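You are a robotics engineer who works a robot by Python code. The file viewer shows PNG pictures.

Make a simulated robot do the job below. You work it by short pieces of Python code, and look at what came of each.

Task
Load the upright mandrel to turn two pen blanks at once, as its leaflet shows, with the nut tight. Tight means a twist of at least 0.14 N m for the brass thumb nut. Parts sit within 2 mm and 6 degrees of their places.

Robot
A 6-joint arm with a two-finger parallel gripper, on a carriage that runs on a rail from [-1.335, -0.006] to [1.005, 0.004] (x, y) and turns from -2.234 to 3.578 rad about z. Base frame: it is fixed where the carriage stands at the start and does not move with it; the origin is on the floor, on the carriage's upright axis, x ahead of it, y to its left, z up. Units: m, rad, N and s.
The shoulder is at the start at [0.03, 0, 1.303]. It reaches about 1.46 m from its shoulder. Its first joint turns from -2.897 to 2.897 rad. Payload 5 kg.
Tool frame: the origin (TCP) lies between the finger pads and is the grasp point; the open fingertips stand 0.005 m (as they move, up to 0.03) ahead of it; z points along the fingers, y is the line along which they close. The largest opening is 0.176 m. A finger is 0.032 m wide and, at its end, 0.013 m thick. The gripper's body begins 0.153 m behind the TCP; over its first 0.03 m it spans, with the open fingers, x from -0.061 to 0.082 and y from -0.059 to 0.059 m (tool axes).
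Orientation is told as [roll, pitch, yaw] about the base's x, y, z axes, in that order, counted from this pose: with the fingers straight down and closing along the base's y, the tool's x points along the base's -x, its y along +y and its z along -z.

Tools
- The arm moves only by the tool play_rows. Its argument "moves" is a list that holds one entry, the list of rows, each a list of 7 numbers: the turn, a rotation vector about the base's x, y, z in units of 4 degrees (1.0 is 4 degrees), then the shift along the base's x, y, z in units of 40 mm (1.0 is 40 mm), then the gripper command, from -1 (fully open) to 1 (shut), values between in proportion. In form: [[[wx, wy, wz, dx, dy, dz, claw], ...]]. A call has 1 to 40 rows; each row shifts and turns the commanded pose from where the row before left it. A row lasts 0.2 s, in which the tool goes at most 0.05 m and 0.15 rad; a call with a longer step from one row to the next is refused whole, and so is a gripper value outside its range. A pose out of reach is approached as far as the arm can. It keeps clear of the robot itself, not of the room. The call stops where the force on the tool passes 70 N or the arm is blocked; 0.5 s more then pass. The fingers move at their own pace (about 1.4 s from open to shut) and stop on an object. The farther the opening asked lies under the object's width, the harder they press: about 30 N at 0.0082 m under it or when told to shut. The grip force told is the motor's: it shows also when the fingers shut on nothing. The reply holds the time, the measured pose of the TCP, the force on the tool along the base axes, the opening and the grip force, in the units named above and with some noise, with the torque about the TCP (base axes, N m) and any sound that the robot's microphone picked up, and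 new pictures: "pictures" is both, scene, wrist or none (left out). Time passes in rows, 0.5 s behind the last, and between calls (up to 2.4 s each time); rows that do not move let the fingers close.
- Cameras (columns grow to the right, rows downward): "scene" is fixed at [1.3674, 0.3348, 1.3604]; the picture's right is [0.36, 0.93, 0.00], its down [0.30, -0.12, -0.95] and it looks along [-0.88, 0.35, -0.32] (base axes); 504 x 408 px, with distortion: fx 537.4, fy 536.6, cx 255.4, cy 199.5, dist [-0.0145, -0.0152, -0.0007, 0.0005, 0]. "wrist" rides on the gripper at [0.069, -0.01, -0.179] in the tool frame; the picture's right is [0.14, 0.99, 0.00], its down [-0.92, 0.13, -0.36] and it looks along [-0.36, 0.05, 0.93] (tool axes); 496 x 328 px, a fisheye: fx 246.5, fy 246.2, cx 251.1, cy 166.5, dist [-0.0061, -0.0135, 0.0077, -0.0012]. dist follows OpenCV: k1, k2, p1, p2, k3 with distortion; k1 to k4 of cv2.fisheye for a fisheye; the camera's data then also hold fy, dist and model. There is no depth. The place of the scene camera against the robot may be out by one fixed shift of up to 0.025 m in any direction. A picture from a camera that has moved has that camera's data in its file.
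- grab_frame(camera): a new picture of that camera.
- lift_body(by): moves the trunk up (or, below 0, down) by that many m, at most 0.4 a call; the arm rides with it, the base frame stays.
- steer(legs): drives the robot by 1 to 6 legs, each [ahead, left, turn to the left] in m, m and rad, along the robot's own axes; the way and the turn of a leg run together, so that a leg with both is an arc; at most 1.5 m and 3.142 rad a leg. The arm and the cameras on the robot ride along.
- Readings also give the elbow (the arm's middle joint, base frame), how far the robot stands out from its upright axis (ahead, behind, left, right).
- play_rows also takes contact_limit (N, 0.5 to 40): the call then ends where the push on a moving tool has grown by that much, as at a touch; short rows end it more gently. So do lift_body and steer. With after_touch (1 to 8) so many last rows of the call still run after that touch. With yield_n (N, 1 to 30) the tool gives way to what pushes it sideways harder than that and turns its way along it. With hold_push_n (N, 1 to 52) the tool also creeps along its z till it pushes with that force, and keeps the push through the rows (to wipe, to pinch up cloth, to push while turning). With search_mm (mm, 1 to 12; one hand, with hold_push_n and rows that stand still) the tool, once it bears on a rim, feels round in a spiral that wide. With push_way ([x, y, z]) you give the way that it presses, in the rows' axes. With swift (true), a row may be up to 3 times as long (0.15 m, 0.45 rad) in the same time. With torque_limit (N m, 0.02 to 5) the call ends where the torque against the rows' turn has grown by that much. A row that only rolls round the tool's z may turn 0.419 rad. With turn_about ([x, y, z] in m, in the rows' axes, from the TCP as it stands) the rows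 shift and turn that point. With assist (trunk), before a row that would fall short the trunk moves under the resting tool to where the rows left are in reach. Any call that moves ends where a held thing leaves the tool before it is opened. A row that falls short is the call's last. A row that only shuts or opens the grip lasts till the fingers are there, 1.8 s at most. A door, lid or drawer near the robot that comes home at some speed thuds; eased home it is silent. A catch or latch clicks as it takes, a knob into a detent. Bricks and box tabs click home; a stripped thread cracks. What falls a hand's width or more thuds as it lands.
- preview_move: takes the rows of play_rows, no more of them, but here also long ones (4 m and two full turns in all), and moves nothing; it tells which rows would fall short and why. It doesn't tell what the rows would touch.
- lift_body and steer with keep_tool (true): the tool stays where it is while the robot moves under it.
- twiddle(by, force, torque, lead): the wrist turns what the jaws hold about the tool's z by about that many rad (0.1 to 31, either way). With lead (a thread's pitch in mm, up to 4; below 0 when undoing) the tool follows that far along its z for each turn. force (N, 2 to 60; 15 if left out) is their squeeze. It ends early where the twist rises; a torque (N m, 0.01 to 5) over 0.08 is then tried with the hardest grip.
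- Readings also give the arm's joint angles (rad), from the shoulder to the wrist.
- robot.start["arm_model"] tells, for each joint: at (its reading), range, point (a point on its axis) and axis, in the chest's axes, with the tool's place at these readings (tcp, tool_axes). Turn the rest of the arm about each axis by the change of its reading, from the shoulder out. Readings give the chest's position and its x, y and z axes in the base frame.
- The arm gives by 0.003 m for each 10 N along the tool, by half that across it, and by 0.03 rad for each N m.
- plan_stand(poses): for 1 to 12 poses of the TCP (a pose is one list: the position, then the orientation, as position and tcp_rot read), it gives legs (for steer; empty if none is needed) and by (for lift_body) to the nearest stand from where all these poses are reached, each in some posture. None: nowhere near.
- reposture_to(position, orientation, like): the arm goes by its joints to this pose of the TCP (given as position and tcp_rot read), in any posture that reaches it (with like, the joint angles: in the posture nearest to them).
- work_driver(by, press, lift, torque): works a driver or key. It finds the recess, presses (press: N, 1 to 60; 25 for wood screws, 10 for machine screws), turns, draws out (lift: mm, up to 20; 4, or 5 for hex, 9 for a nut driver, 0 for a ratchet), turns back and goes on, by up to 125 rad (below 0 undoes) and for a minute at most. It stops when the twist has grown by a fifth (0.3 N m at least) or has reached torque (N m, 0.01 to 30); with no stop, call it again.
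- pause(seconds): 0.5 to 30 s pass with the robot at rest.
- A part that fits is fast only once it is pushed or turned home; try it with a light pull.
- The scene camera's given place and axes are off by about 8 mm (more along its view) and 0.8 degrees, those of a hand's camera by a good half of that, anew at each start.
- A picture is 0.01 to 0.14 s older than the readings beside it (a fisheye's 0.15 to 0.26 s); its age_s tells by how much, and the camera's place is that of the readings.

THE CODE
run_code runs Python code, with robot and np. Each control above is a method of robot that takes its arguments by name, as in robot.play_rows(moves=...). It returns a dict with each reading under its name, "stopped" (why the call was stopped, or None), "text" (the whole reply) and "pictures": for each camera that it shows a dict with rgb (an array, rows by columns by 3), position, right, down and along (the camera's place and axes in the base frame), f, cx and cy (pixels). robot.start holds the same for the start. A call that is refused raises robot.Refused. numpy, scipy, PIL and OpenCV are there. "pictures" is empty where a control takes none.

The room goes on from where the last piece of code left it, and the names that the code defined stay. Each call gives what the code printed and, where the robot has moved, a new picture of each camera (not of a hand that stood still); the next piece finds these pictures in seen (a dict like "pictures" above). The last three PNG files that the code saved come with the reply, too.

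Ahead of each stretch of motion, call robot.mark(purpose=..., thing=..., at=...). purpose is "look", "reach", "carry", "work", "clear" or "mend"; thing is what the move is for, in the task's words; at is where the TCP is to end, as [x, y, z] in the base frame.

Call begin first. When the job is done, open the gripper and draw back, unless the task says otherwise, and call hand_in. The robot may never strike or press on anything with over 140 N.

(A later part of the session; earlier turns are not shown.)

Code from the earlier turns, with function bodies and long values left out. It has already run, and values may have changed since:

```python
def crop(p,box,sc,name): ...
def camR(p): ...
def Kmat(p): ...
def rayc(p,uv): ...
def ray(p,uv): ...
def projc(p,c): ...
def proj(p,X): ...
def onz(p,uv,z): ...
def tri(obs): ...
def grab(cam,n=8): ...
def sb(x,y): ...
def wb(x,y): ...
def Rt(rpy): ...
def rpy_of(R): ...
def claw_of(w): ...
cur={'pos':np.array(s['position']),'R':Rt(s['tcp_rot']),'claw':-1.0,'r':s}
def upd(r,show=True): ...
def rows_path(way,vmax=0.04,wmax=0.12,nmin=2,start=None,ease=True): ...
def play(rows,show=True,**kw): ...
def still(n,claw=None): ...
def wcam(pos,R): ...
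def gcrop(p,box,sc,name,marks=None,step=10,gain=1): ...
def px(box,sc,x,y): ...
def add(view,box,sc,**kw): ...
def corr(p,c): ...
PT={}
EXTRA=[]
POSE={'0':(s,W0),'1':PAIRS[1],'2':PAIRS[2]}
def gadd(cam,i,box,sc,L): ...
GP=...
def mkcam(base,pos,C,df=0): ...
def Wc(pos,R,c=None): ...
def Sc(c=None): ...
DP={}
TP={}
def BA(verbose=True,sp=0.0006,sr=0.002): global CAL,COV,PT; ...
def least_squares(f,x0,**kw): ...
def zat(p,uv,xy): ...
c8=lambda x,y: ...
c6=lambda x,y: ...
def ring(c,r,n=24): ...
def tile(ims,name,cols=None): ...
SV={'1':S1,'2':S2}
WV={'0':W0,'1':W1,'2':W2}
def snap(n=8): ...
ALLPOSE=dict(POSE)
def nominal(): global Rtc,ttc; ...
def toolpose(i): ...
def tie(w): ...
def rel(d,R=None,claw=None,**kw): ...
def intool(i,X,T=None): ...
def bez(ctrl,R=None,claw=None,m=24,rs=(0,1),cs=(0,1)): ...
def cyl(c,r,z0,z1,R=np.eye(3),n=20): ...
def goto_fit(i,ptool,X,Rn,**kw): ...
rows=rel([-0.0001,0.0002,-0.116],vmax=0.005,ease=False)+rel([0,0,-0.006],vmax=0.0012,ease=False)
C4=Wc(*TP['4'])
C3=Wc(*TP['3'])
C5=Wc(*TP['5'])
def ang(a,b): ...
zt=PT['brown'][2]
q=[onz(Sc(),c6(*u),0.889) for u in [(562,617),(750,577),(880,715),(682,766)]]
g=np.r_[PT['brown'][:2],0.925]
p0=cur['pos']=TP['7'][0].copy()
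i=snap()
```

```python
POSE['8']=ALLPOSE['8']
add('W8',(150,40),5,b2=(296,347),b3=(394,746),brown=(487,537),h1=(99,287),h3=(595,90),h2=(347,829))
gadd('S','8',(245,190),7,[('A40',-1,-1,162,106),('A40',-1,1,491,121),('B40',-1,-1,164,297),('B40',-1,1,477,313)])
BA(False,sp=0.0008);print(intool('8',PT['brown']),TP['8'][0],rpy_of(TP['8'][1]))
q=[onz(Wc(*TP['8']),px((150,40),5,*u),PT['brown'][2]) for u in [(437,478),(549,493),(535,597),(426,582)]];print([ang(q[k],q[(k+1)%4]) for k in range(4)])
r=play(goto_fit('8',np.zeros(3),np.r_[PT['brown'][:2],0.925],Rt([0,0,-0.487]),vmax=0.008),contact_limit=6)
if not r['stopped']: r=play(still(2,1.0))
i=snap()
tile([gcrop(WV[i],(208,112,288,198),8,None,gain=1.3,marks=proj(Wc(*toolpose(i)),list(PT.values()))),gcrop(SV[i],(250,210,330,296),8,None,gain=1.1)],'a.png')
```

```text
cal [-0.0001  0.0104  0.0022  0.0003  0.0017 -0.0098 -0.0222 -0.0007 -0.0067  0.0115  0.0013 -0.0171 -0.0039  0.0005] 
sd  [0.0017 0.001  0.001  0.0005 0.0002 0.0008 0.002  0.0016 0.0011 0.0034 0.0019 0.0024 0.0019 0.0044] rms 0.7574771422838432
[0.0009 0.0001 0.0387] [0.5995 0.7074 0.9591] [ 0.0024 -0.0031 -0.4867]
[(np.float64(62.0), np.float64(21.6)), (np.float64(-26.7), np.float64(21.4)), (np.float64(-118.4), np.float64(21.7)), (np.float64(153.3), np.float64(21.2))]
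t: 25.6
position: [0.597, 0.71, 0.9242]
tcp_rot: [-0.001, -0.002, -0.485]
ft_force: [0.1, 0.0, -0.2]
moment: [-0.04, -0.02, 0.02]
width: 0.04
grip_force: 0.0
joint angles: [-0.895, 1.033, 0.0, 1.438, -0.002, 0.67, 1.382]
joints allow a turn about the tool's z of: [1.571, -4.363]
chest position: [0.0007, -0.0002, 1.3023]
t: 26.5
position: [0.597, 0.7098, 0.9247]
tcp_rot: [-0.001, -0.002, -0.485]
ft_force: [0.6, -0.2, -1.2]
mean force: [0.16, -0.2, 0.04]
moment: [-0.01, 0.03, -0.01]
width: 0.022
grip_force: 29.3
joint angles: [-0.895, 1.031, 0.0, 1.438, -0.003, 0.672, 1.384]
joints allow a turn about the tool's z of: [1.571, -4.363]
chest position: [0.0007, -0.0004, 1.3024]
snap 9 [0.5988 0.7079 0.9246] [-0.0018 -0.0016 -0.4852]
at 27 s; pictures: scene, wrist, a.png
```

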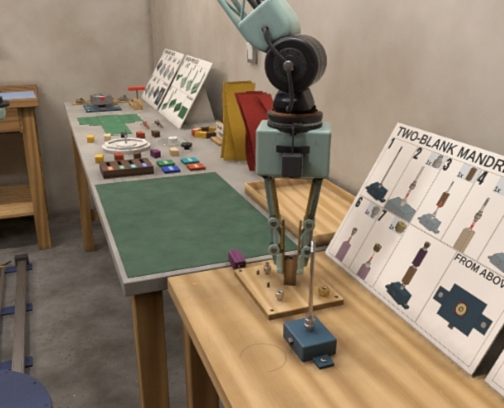

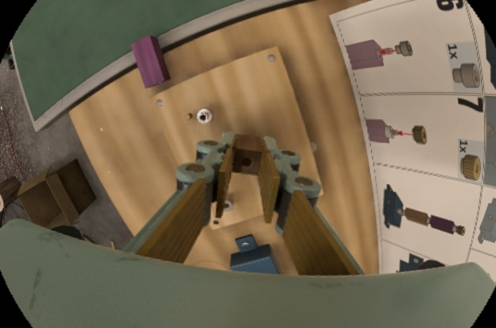

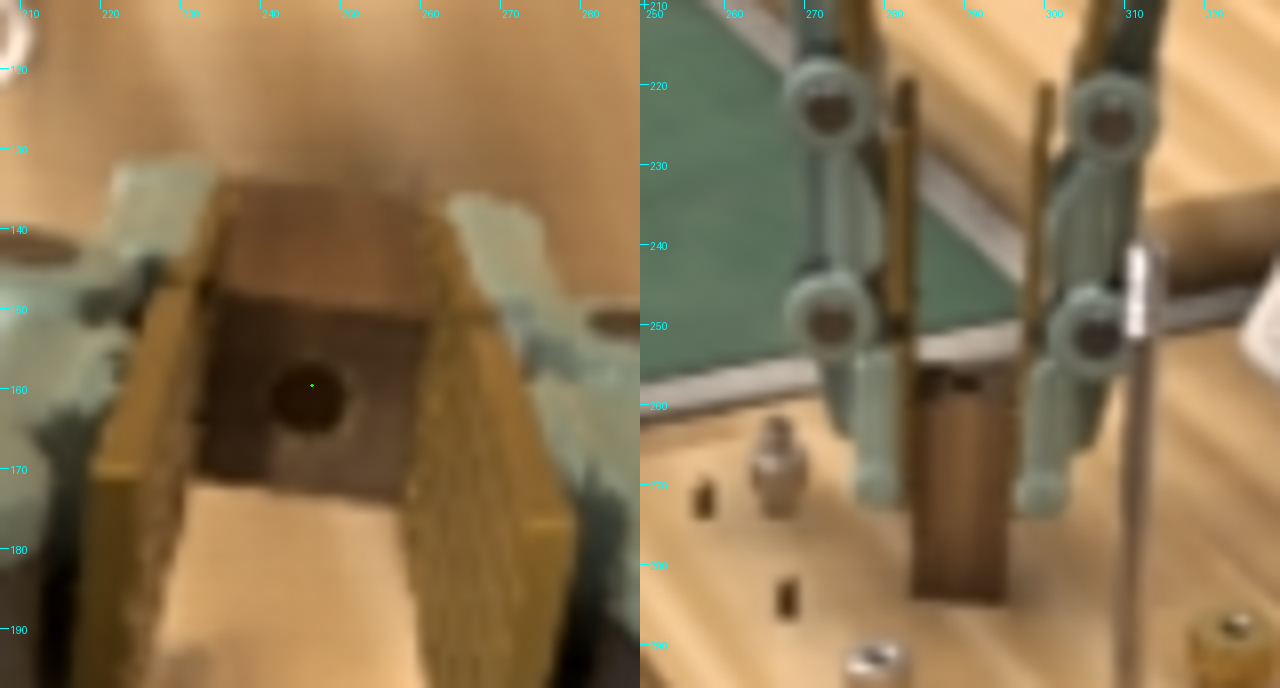

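```python
def TC(): return Wc(np.zeros(3),np.eye(3))
top=onz(TC(),(246.0,161.25),0.0042);print(top)
bt=top+[0,0,0.05];Rn=Rt([0,0,0.012]);tip=PT['tip'].copy()
h=tip+[0,0,0.012]-Rn@bt
robot.mark(purpose="carry",thing="brown pen blank",at=[*map(float,h[:2]),0.961])
p0=cur['pos']
r=play(rows_path(bez([p0+[0,0,0.06],p0+[0,0,0.14],(0.69,0.685,1.135),h],R=Rn,rs=(0.2,0.9)),vmax=0.032))
i=snap()
gcrop(WV[i],(170,0,370,200),5,'a.png',marks=proj(Wc(*toolpose(i)),list(PT.values())))
gcrop(SV[i],(270,135,370,265),9,'b.png',marks=proj(Sc(),list(PT.values())))
```

```text
[-0.0015 -0.0002  0.0042]
t: 29.3
position: [0.7687, 0.6617, 1.0997]
tcp_rot: [0.001, 0.005, 0.009]
ft_force: [0.5, -0.5, -1.0]
moment: [0.05, 0.03, 0.02]
width: 0.022
grip_force: 29.5
joint angles: [-0.73, 0.976, 0.0, 1.122, 0.003, 1.047, 0.719]
joints allow a turn about the tool's z of: [2.269, -3.665]
chest position: [0.0006, -0.0005, 1.3024]
snap 10 [0.7678 0.6598 1.0989] [-0.0005  0.0038  0.009 ]
at 29 s; pictures: scene, wrist, a.png, b.png
```

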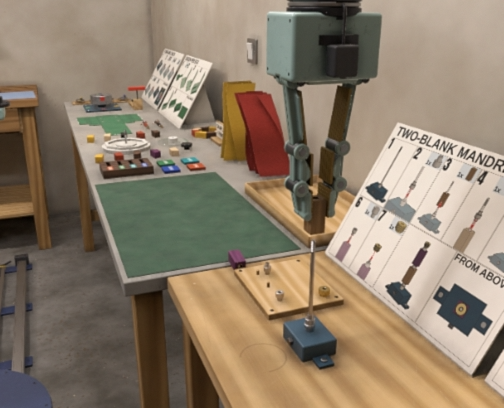

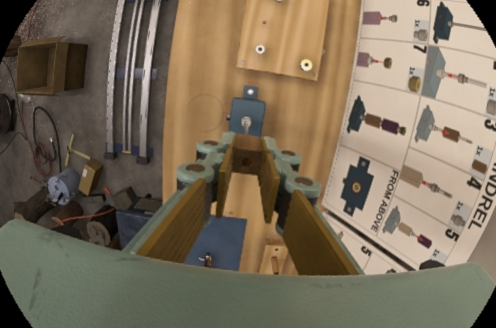

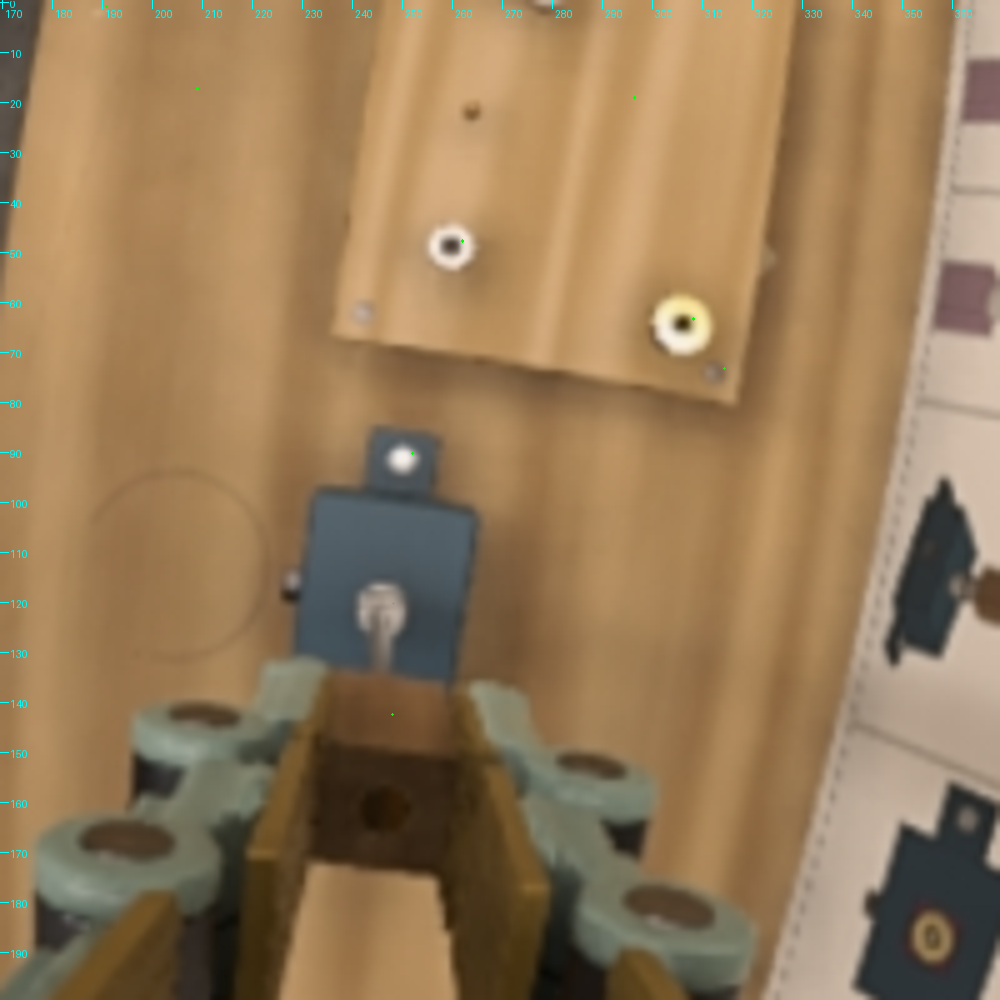

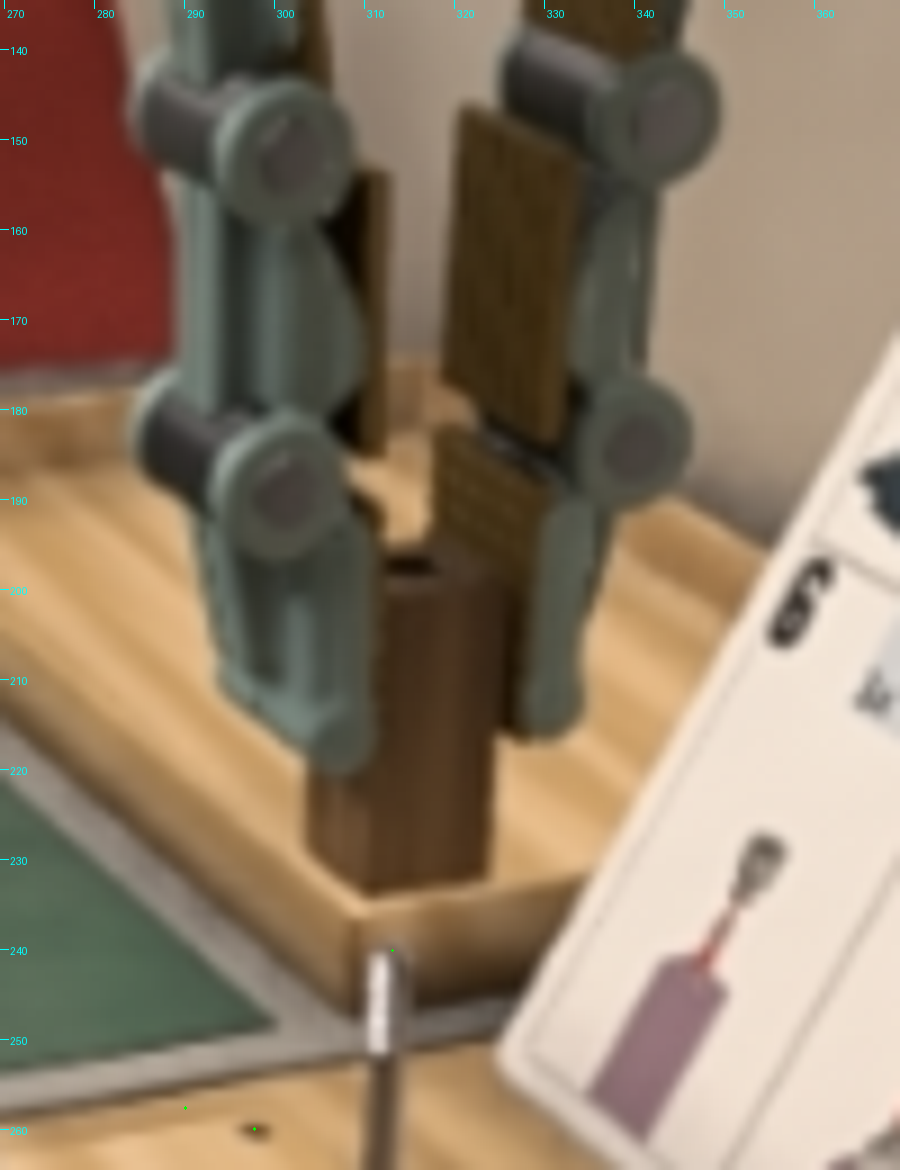

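```python
POSE['10']=ALLPOSE['10']
add('W10',(170,0),5,b3=(452,246),nut=(683,324),h2=(364,313),h4=(714,373),sc1=(403,459))
gadd('S','10',(270,135),9,[('A22',-1,-1,289,155),('A22',-1,1,661,119),('B22',-1,-1,283,493),('B22',-1,1,632,446)])
gadd('W','10',(170,0),5,[('A22',1,1,669,908),('B22',1,1,592,766),('A22',1,-1,127,840),('B22',1,-1,204,715)])
for k in 'AB': GP[k+'22']=GP[k+'40']-[0,0.009,0.001]
EXTRA.append(tie('22'))
BA(False,sp=0.0008);p,R=TP['10'];print(p,rpy_of(R),DP['10']*1000,PT['tip'],intool('10',PT['tip']),GP['B22'])
top=onz(TC(),(246.0,161.25),0.0042);bt=top+[0,0,0.05];print(bt)
def boxpts(c,R,a=0.011,L=0.05,n=6):
    P=[]
    for t in np.linspace(-1,1,n):
        for s1 in(-1,1):
            for s2 in(-1,1): P+=[(s1*a,s2*a,t*L/2),(t*a,s1*a,s2*L/2),(s1*a,t*a,s2*L/2)]
    return c+np.array(P)@R.T
M=np.r_[boxpts(p+R@(top+[0,0,0.025]),R),[PT['tip'],p+R@bt]]
tile([gcrop(WV['10'],(222,112,272,180),14,None,marks=proj(Wc(p,R),M),gain=1.4),gcrop(SV['10'],(290,185,340,253),14,None,marks=proj(Sc(),M),gain=1.2)],'a.png')
```

```text
cal [-0.0002  0.0107  0.0025  0.0003  0.0019 -0.0099 -0.0217 -0.0009 -0.0065  0.0116  0.0016 -0.0178 -0.0038 -0.0002] 
sd  [0.0017 0.0009 0.0009 0.0005 0.0002 0.0008 0.0019 0.0015 0.001  0.0033 0.0018 0.0022 0.0019 0.0043] rms 0.7534401622307845
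[0.7661 0.6615 1.0998] [0.0036 0.0057 0.0081] [-1.2906  0.8997  0.8679  3.9004  1.8088 -0.9967] [0.7697 0.6612 1.0338] [-0.0039 -0.0005  0.066 ] [ 0.0172  0.0289 -0.0174]
[-0.0016 -0.0002  0.0542]
at 29 s; pictures: a.png
```

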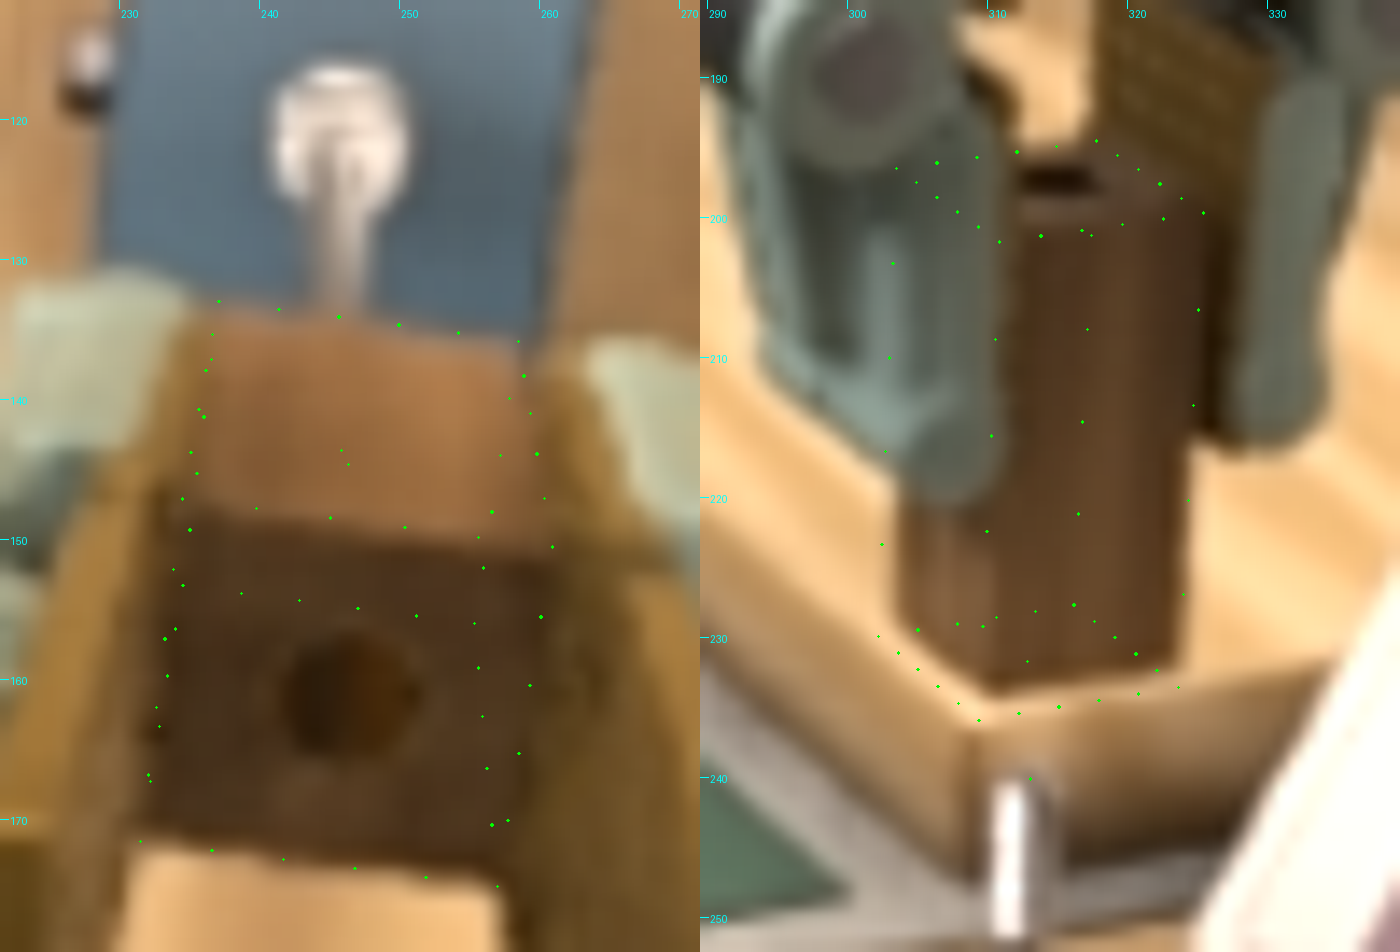

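```python
bt=np.array([-0.0018,0.0002,0.053]);tip=PT['tip'].copy()
rows=goto_fit('10',bt,[tip+[0,0,0.007],tip+[0,0,-0.020]],Rt([0.0015,0.001,0.011]),vmax=0.0035)
r=play(rows+still(2),contact_limit=4)
```

```text
t: 32.3
position: [0.7698, 0.6611, 1.0663]
tcp_rot: [0.001, 0.003, 0.008]
ft_force: [0.2, 0.0, 0.5]
mean force: [-0.39, 0.08, 0.05]
moment: [-0.02, 0.02, -0.02]
width: 0.022
grip_force: 30.1
joint angles: [-0.73, 1.004, 0.0, 1.134, 0.002, 1.005, 0.719]
joints allow a turn about the tool's z of: [2.269, -3.665]
chest position: [0.0007, -0.0004, 1.3024]
at 32 s; pictures: scene, wrist
```

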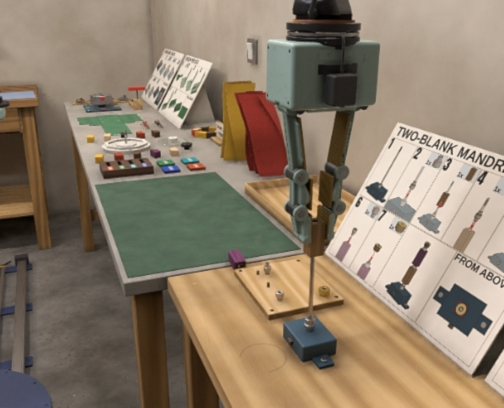

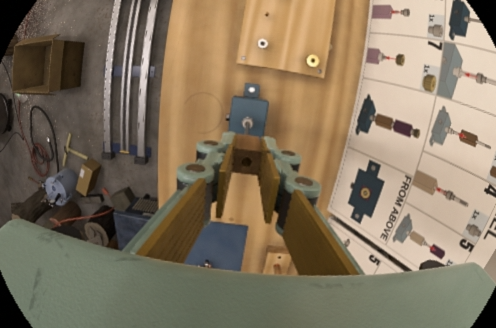

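```python
rows=rel([0,0,-0.095],vmax=0.005,ease=False)+rel([0,0,-0.014],vmax=0.0015,ease=False)
r=play(rows,contact_limit=6)
i=snap()
zs=np.arange(0.895,0.966,0.005)
tile([gcrop(WV[i],(208,122,288,238),8,None,gain=1.3),gcrop(SV[i],(270,230,350,346),8,None,gain=1.3,marks=proj(Sc(),[np.r_[PT['collar'][:2],z] for z in zs]))],'a.png')
```

```text
t: 38.0
position: [0.7696, 0.6622, 0.9673]
tcp_rot: [0.001, 0.003, 0.008]
ft_force: [-0.4, 0.0, 0.4]
moment: [0.0, -0.01, 0.02]
width: 0.022
grip_force: 29.2
joint angles: [-0.73, 1.094, 0.0, 1.154, 0.002, 0.895, 0.719]
joints allow a turn about the tool's z of: [2.269, -3.665]
chest position: [0.0007, -0.0004, 1.3023]
stopped in row 26: the force on the tool changed by as much as was asked; the commanded pose now lies on the row's line, as far along as the tool got
snap 11 [0.7701 0.6594 0.9685] [-0.0029  0.0028  0.0108]
at 38 s; pictures: scene, wrist, a.png
```

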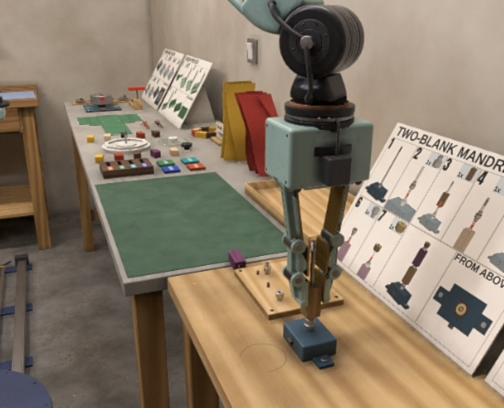

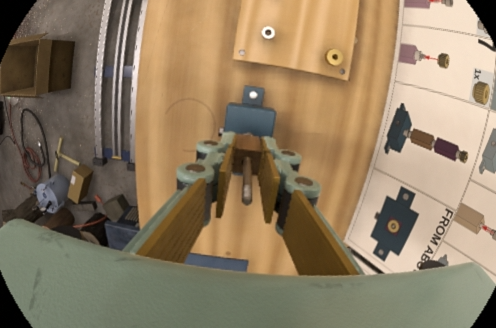

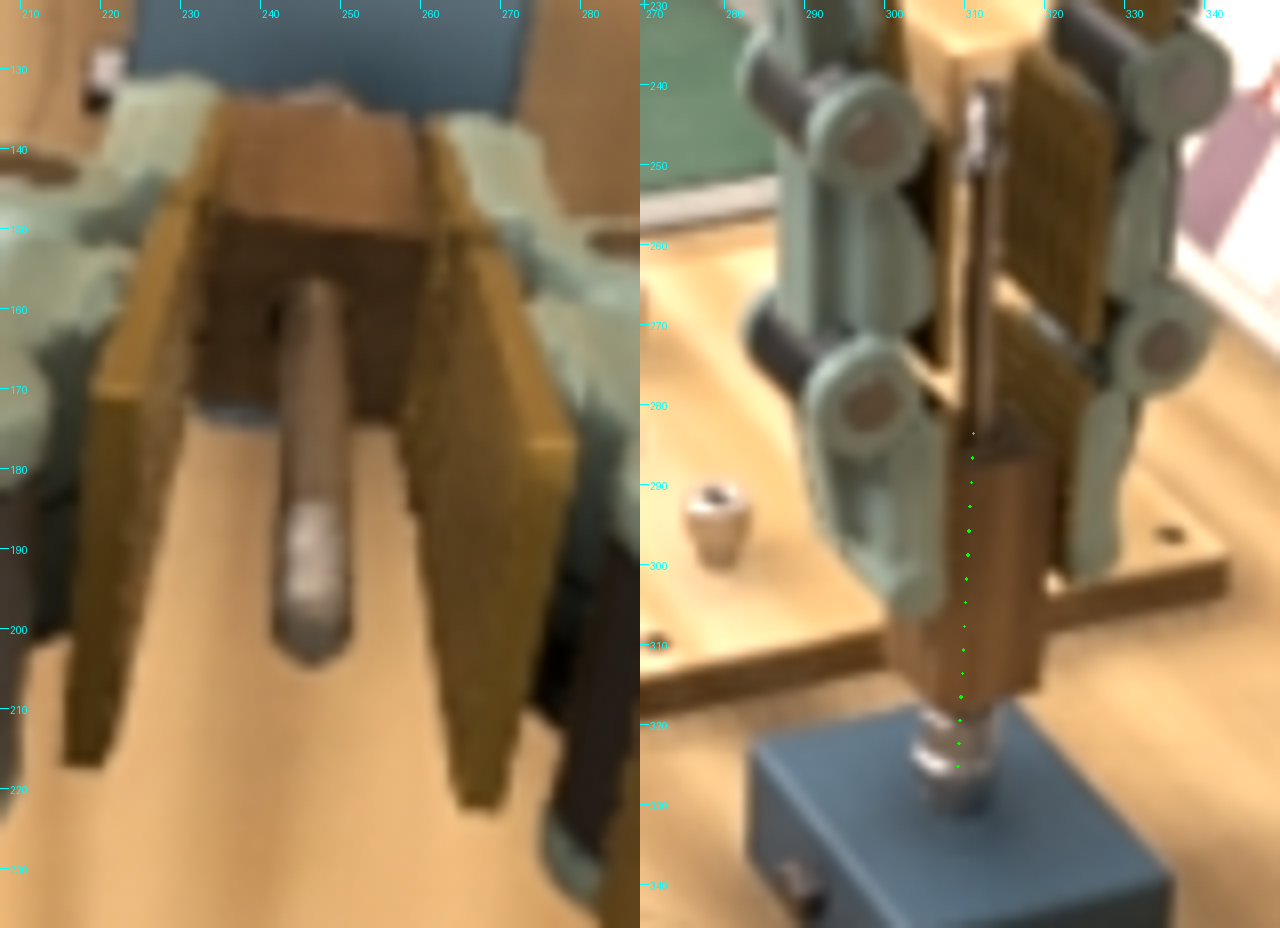

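```python
gcrop(WV['11'],(220,20,360,215),6,'a.png',marks=proj(Wc(*toolpose('11')),list(PT.values())),gain=1.2)
tile([gcrop(WV[k],(228,126,266,176),16,None,gain=2.5) for k in('10','11')],'b.png')
```

```text
at 38 s; pictures: a.png, b.png
```

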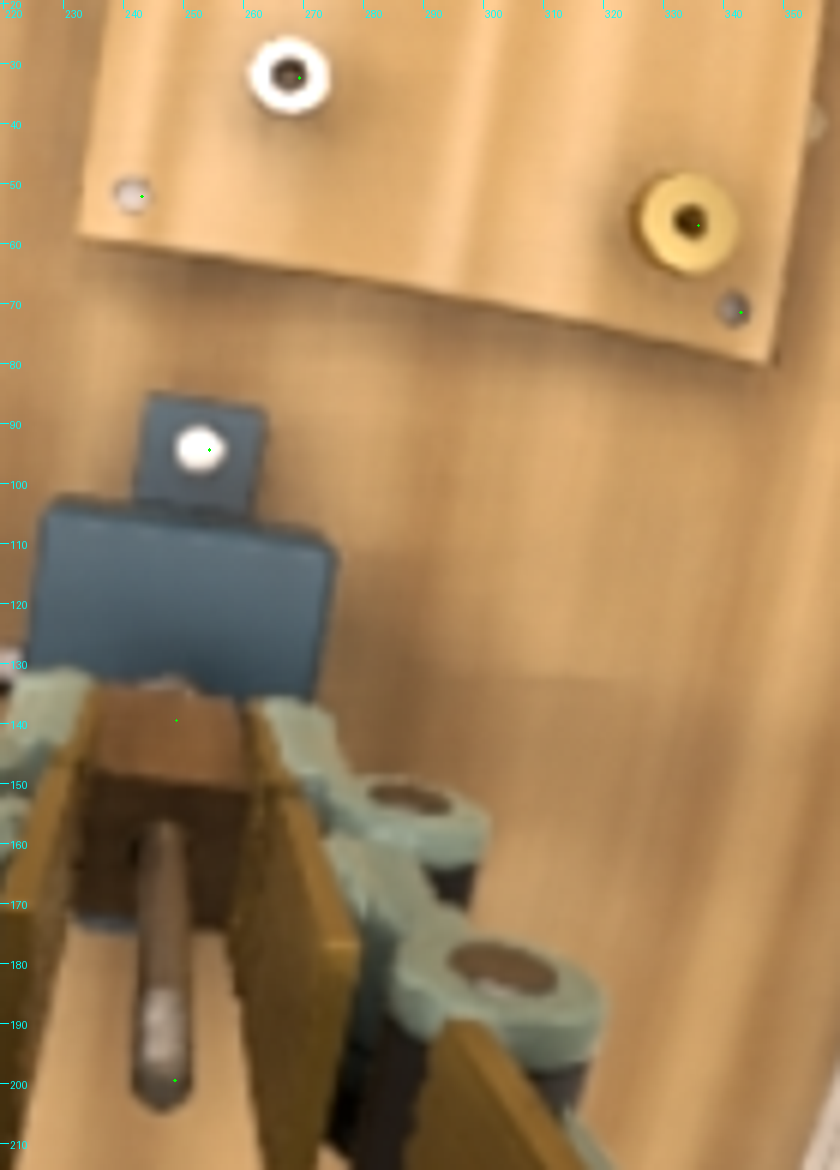

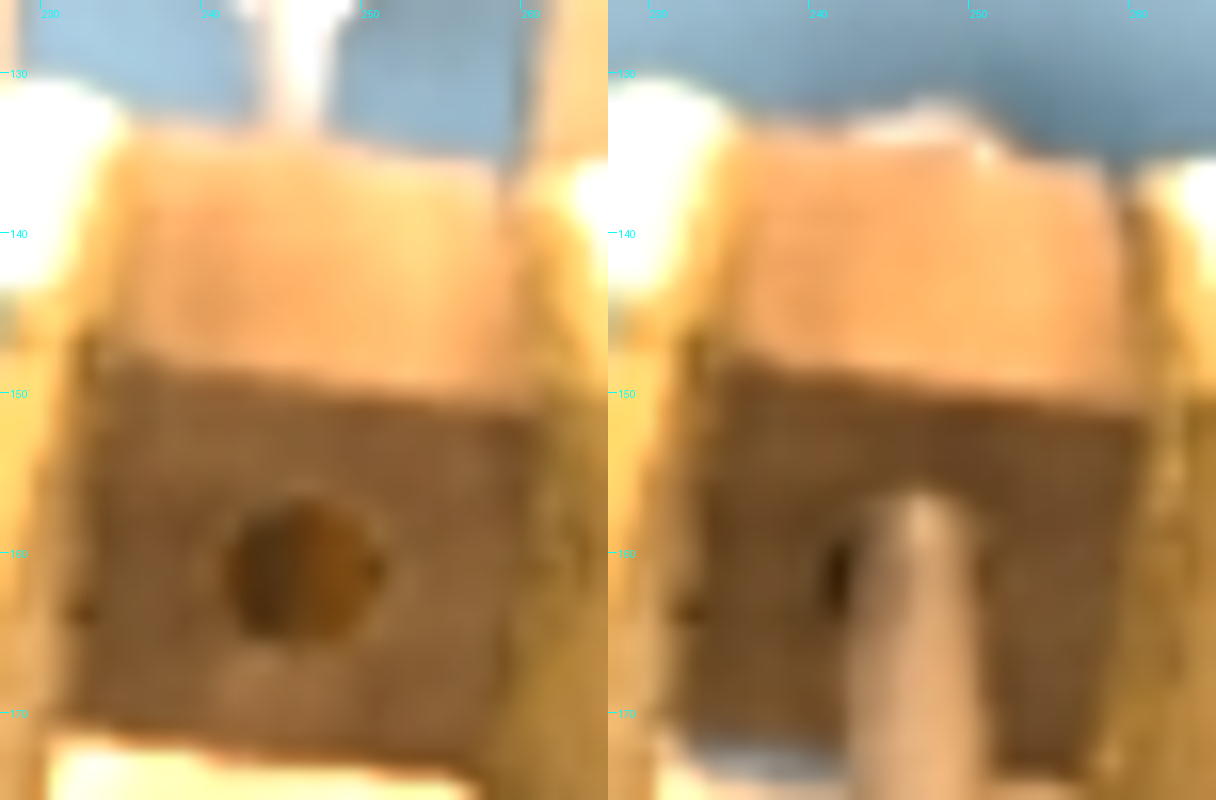

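```python
POSE['11']=ALLPOSE['11']
add('W11',(220,20),6,b3=(290,75),nut=(690,222),h2=(132,195),h4=(733,309),sc1=(200,449),tip=(162,1086))
gadd('S','11',(270,230),8,[('A22',-1,-1,233,140),('A22',-1,1,543,82),('B22',-1,-1,231,402),('B22',-1,1,524,344)])
BA(False,sp=0.0008);p,R=TP['11'];print(p,rpy_of(R),DP['11']*1000,PT['tip'],PT['collar'],intool('11',PT['tip']),intool('11',PT['collar']))
print('hole',onz(TC(),px((228,126),16,304,570),0.0035))
print('bottom edge mid',onz(TC(),px((228,126),16,320,143),0.0535)-[0.011,0,0],'top edge',onz(TC(),px((228,126),16,320,383),0.0035)-[0.011,0,0],onz(TC(),px((228,126),16,280,762),0.0035)+[0.011,0,0])
```

```text
cal [-0.0003  0.0103  0.003   0.0002  0.0021 -0.0097 -0.0218 -0.0008 -0.0058  0.0121  0.0014 -0.0177 -0.0036  0.0005] 
sd  [0.0015 0.0009 0.0009 0.0004 0.0001 0.0008 0.0018 0.0014 0.001  0.0032 0.0018 0.0022 0.0018 0.0043] rms 0.7603969676504173
[0.7698 0.6606 0.9684] [ 0.001  -0.0002  0.0093] [-0.6934  0.4661 -0.0204  3.6331 -3.0156 -1.2313] [0.7701 0.6611 1.0337] [0.77   0.6613 0.899 ] [-0.0003  0.0005 -0.0653] [-0.0002  0.0006  0.0694]
hole [-0.0013  0.0001  0.0035]
bottom edge mid [-0.0017 -0.0006  0.0535] top edge [-0.0021 -0.0004  0.0035] [-0.0013  0.0003  0.0035]
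at 38 s; pictures: none, as the robot has not moved
```

```python
rows=rel([-0.0007,0.0005,0],vmax=0.002,ease=False)+rel([0,0,-0.010],vmax=0.0015,ease=False)
r=play(rows,contact_limit=7)
```

```text
t: 39.6
position: [0.7692, 0.6615, 0.9672]
tcp_rot: [0.001, 0.003, 0.008]
ft_force: [-0.3, 0.3, 0.3]
moment: [-0.03, 0.03, -0.01]
width: 0.022
grip_force: 29.8
joint angles: [-0.73, 1.096, 0.0, 1.152, 0.002, 0.897, 0.719]
joints allow a turn about the tool's z of: [2.269, -3.665]
chest position: [0.0007, -0.0004, 1.3023]
stopped in row 6: the force on the tool changed by as much as was asked; the commanded pose now lies on the row's line, as far along as the tool got
at 40 s; pictures: scene, wrist
```

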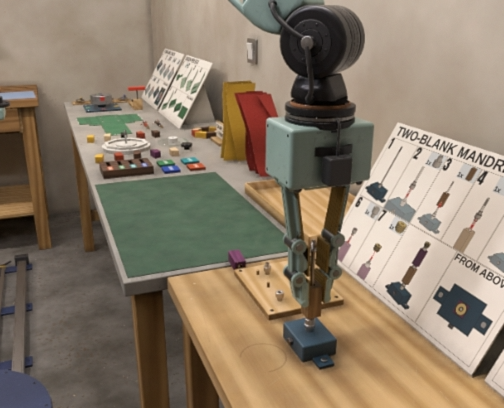

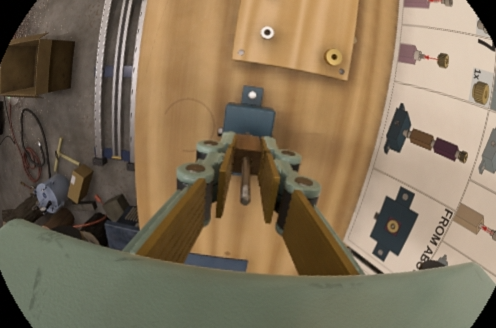

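```python
i=snap()
tile([gcrop(WV[k],(228,126,266,176),16,None,gain=2.5) for k in('11',i)],'b.png')
c=PT['collar']
M=np.r_[ring(c,0.008),ring(c+[0,0,0.008],0.007),ring(c+[0,0,0.0155],0.004,12)]
tile([gcrop(SV[k],(295,305,325,337),16,None,gain=1.2,marks=m) for m in (None,proj(Sc(),M)) for k in('10',i)],'a.png',2)
```

```text
snap 12 [0.769  0.6613 0.9683] [-0.0021  0.0018  0.009 ]
at 40 s; pictures: b.png, a.png
```

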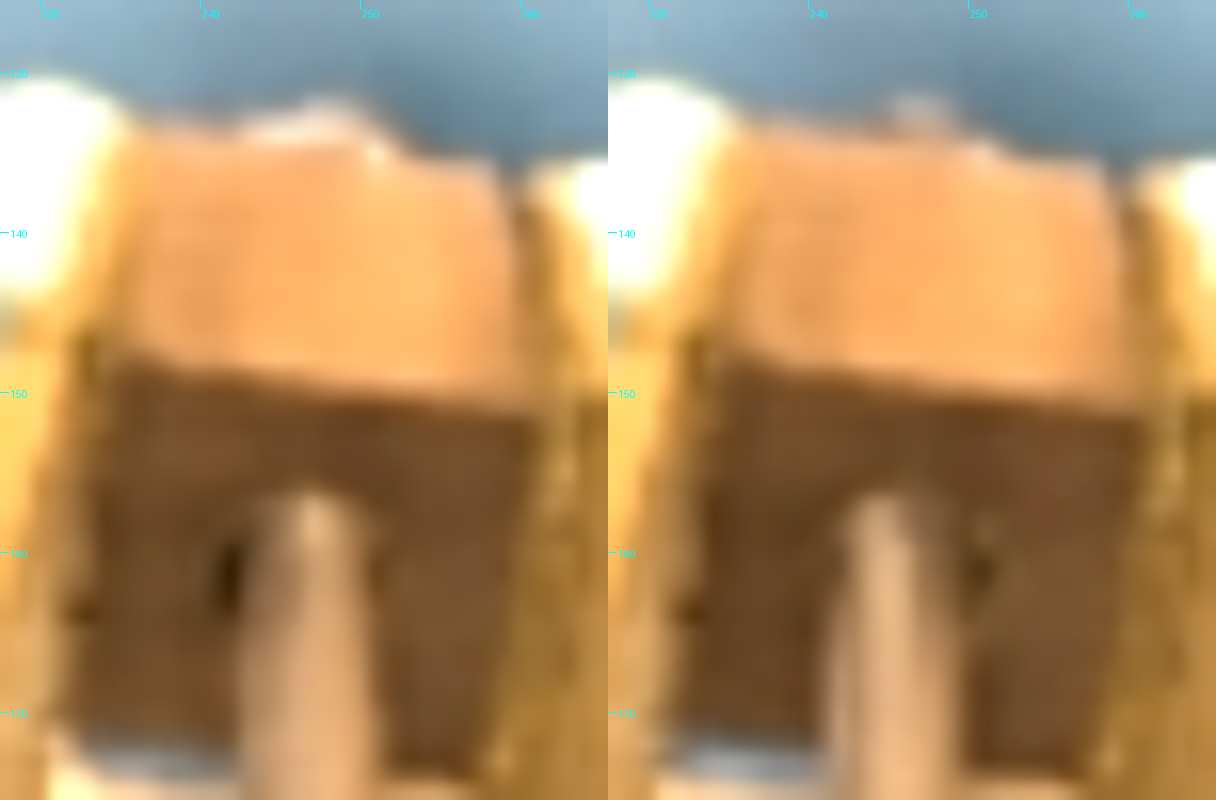

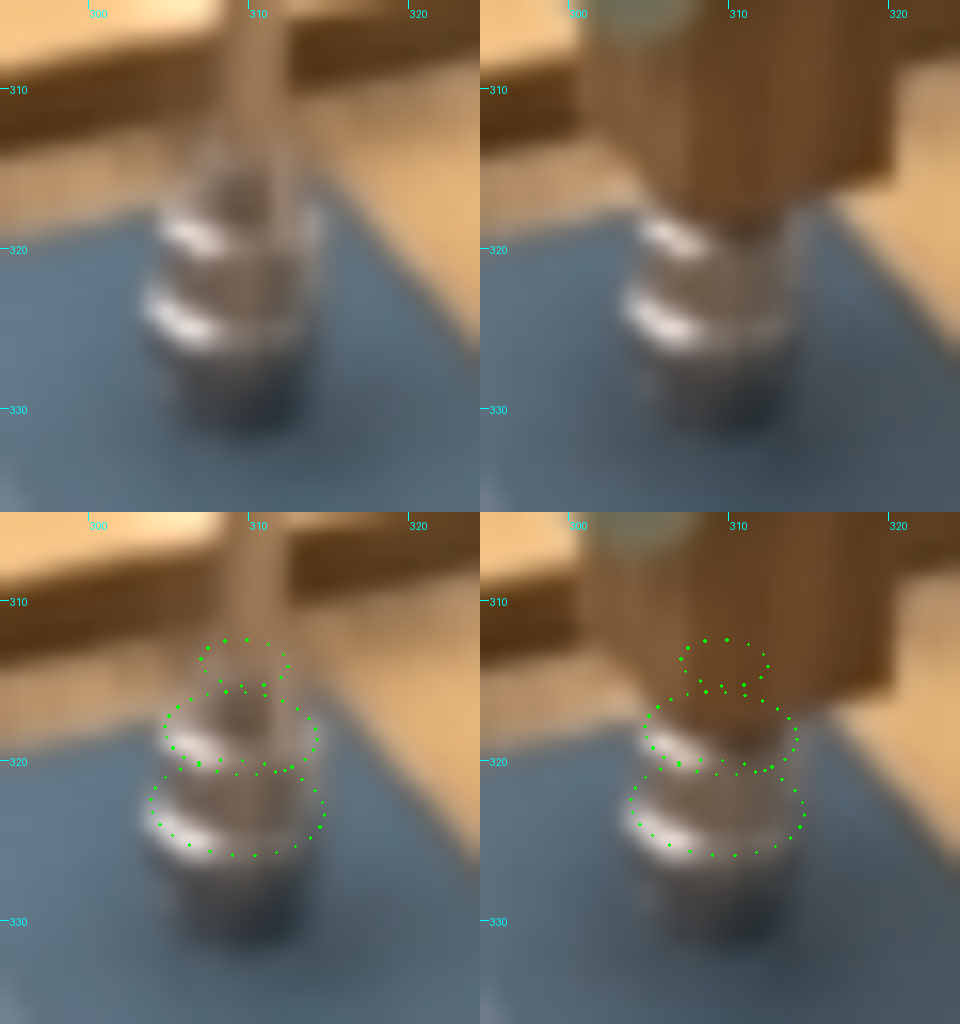

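```python
robot.mark(purpose="work",thing="brown pen blank",at=[0.769,0.661,0.960])
r=play(still(10),hold_push_n=10,search_mm=1.5)
i=snap()
tile([gcrop(WV[i],(228,126,266,176),16,None,gain=2.5),gcrop(SV[i],(292,290,330,340),16,None,gain=1.2,marks=proj(Sc(),M))],'b.png')
```

```text
t: 57.3
position: [0.7675, 0.6618, 0.9609]
tcp_rot: [-0.003, -0.005, 0.022]
ft_force: [1.2, -5.2, 7.9]
mean force: [-1.11, -1.0, 7.55]
moment: [-0.19, -0.33, -0.01]
width: 0.022
grip_force: 29.7
joint angles: [-0.733, 1.1, 0.0, 1.161, -0.009, 0.878, 0.719]
joints allow a turn about the tool's z of: [2.269, -3.665]
the tool went since the first touch: [-0.0007, 0.0004, -0.0001]
chest position: [0.0003, -0.0009, 1.3024]
snap 13 [0.7686 0.6612 0.9606] [-0.0064 -0.0143  0.0216]
at 57 s; pictures: scene, wrist, b.png
```

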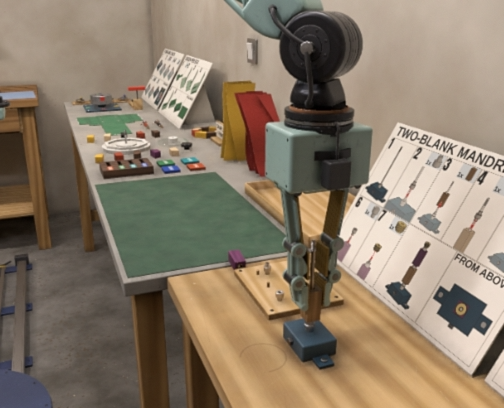

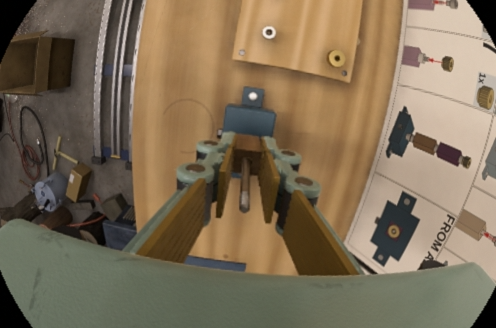

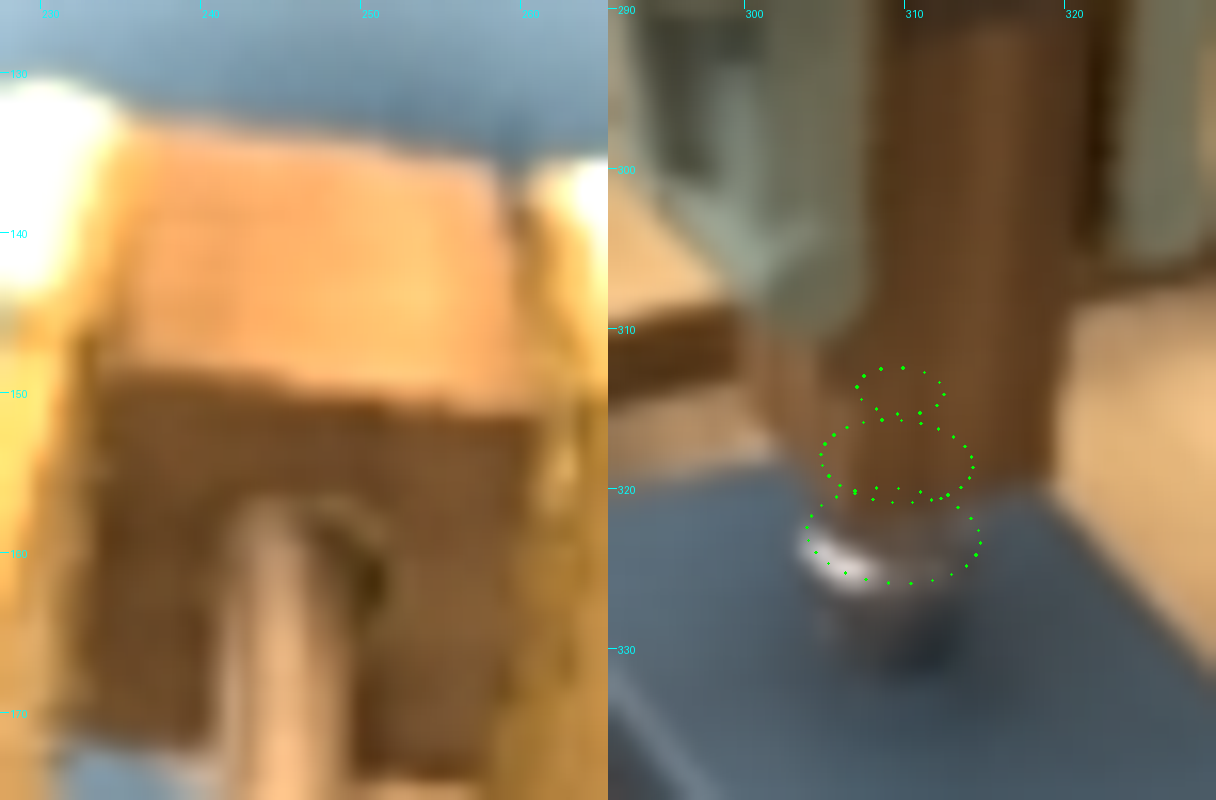

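```python
robot.mark(purpose="clear",thing="brown pen blank",at=[0.73,0.665,1.0])
r=play([[0,0,0,0,-0.0005/0.04,0.0015/0.04,1.0]]+still(1,claw_of(0.04)),show=False)
g=np.r_[PT['b2'][:2],0.909]
robot.mark(purpose="reach",thing="middle bushing",at=g.tolist())
p0=cur['pos']
r=play(rows_path(bez([p0+[-0.005,0,0.05],(0.68,0.662,1.02),g+[0,0,0.085],g+[0,0,0.026]],R=Rt([0,0,-0.42]),rs=(0.35,0.95),claw=claw_of(0.024),cs=(0.5,0.8)),vmax=0.03))
i=snap()
gcrop(WV[i],(140,40,360,260),5,'a.png',marks=proj(Wc(*toolpose(i)),list(PT.values())))
gcrop(SV[i],(235,190,345,340),7,'b.png',marks=proj(Sc(),list(PT.values())))
```

```text
t: 61.0
position: [0.5556, 0.6815, 0.9357]
tcp_rot: [0.003, -0.002, -0.415]
ft_force: [-0.7, 0.4, -0.3]
moment: [-0.02, -0.02, -0.02]
width: 0.0254
grip_force: 0.1
joint angles: [-0.916, 0.969, 0.0, 1.583, -0.002, 0.588, 1.332]
joints allow a turn about the tool's z of: [1.571, -4.363]
chest position: [0.0006, -0.0006, 1.3024]
snap 14 [0.5546 0.6826 0.9355] [ 0.0027 -0.001  -0.4162]
at 61 s; pictures: scene, wrist, a.png, b.png
```

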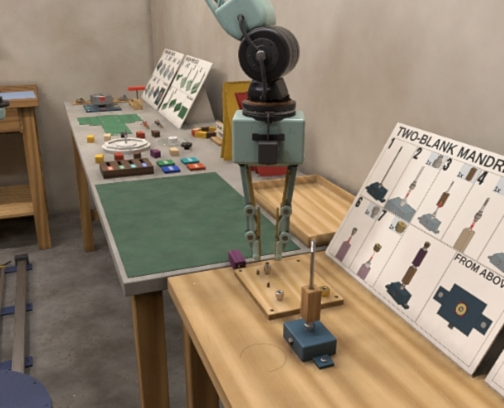

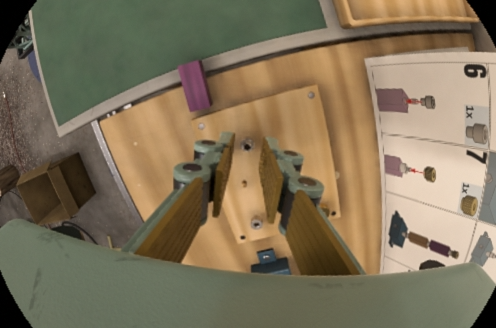

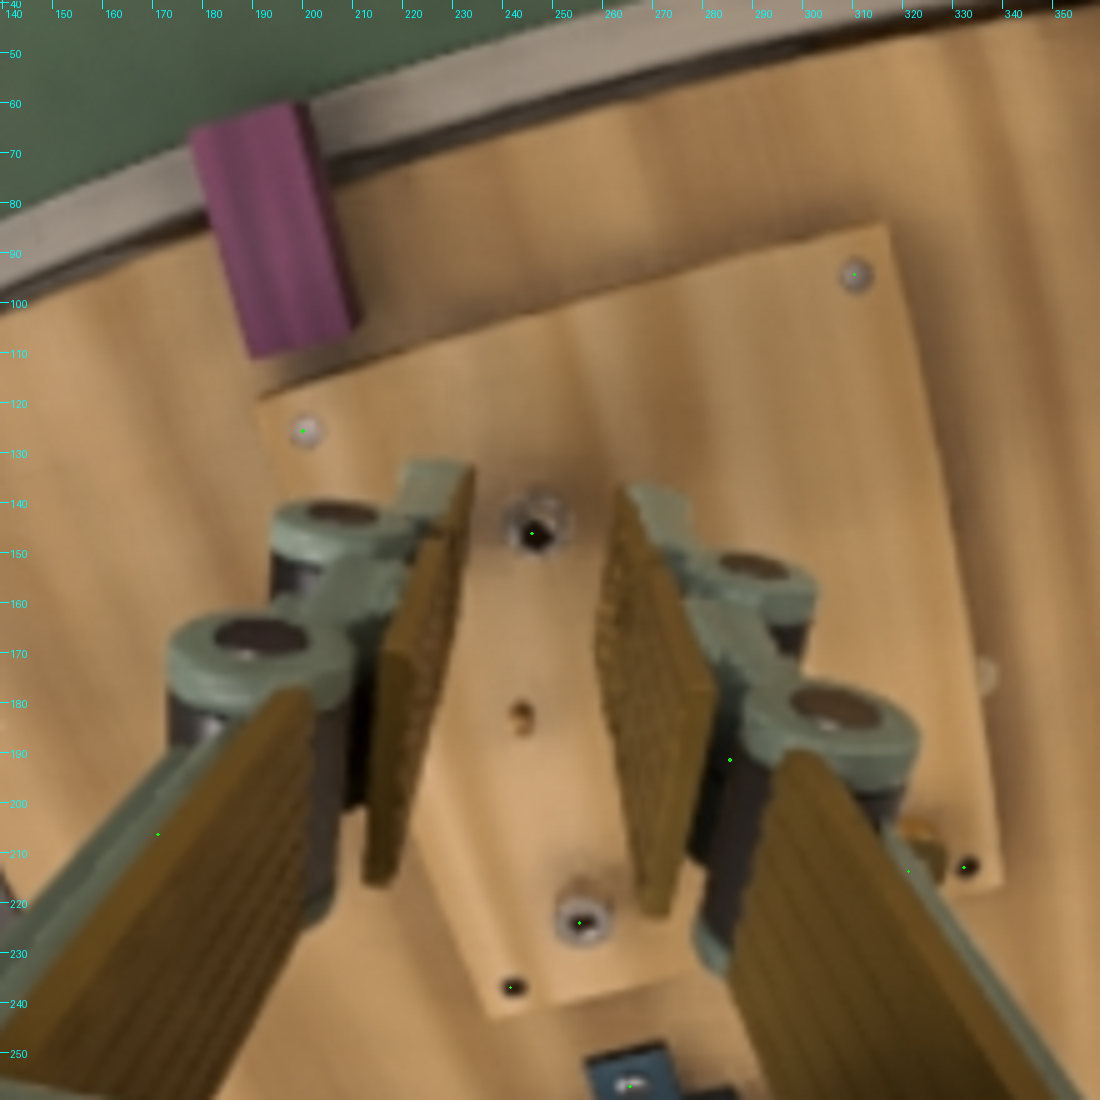

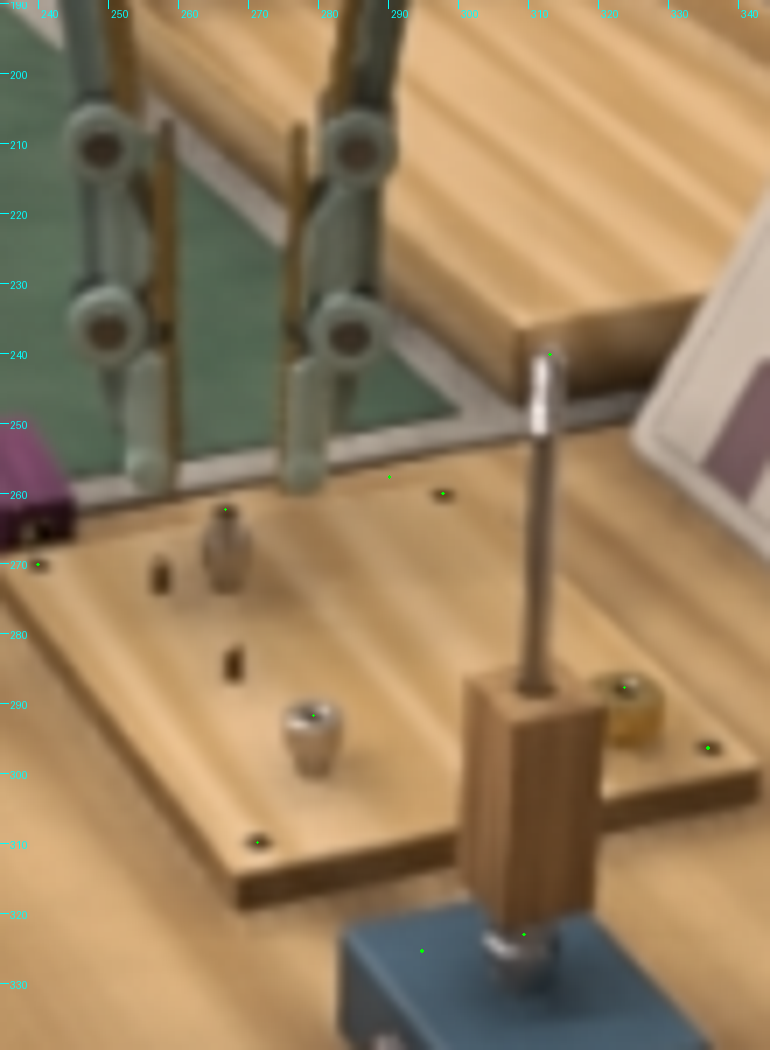

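```python
POSE['14']=ALLPOSE['14']
add('W14',(140,40),5,b2=(535,535),b3=(583,922),h1=(307,431),h3=(856,275),h2=(514,987),h4=(967,867),sc1=(632,1086))
gadd('S','14',(235,190),7,[('A25',-1,-1,101,149),('A25',-1,1,357,153),('B25',-1,-1,106,333),('B25',-1,1,350,338)])
gadd('W','14',(140,40),5,[('A25',1,1,835,709),('B25',1,1,755,567),('A25',1,-1,261,637),('B25',1,-1,343,513)])
for k in 'AB': GP[k+'25']=GP[k+'40']-[0,0.007,0.001]
EXTRA.append(tie('25'))
BA(False,sp=0.0008);p,R=TP['14'];print(p,rpy_of(R),DP['14']*1000,PT['b2'],PT['h1'],intool('14',PT['b2']),GP['B25'],GP['B14'],GP['B40'])
pg=np.array([0.549,0.6648,0.8707])
M=np.r_[cyl(PT['b2'],0.007,-0.0075,-0.0155),cyl(PT['b2'],0.004,0,-0.023,n=10),cyl(pg,0.002,0,0.008,n=8)]
tile([gcrop(SV['14'],(250,250,282,280),20,None,marks=m) for m in (None,proj(Sc(),M))],'a.png')
print('brown top',zat(Sc(),px((235,190),7,535,690),PT['collar']))
```

```text
cal [-0.0006  0.0103  0.0031  0.0003  0.0021 -0.0098 -0.0214 -0.0009 -0.0059  0.0128  0.0013 -0.0179 -0.0035  0.001 ] 
sd  [0.0014 0.0009 0.0008 0.0004 0.0001 0.0008 0.0017 0.0013 0.001  0.0032 0.0018 0.0021 0.0018 0.0043] rms 0.7407479876867953
[0.5544 0.6821 0.9357] [ 0.0032 -0.0006 -0.4169] [-0.2598 -0.5381  0.1611 -0.0856 -0.2096 -0.6953] [0.5541 0.682  0.8944] [0.5249 0.6398 0.8714] [ 0.0003 -0.0004  0.0412] [ 0.017   0.0308 -0.0167] [ 0.017   0.0246 -0.0182] [ 0.017   0.0381 -0.0161]
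brown top [0.7701 0.6613 0.9577]
at 61 s; pictures: a.png
```

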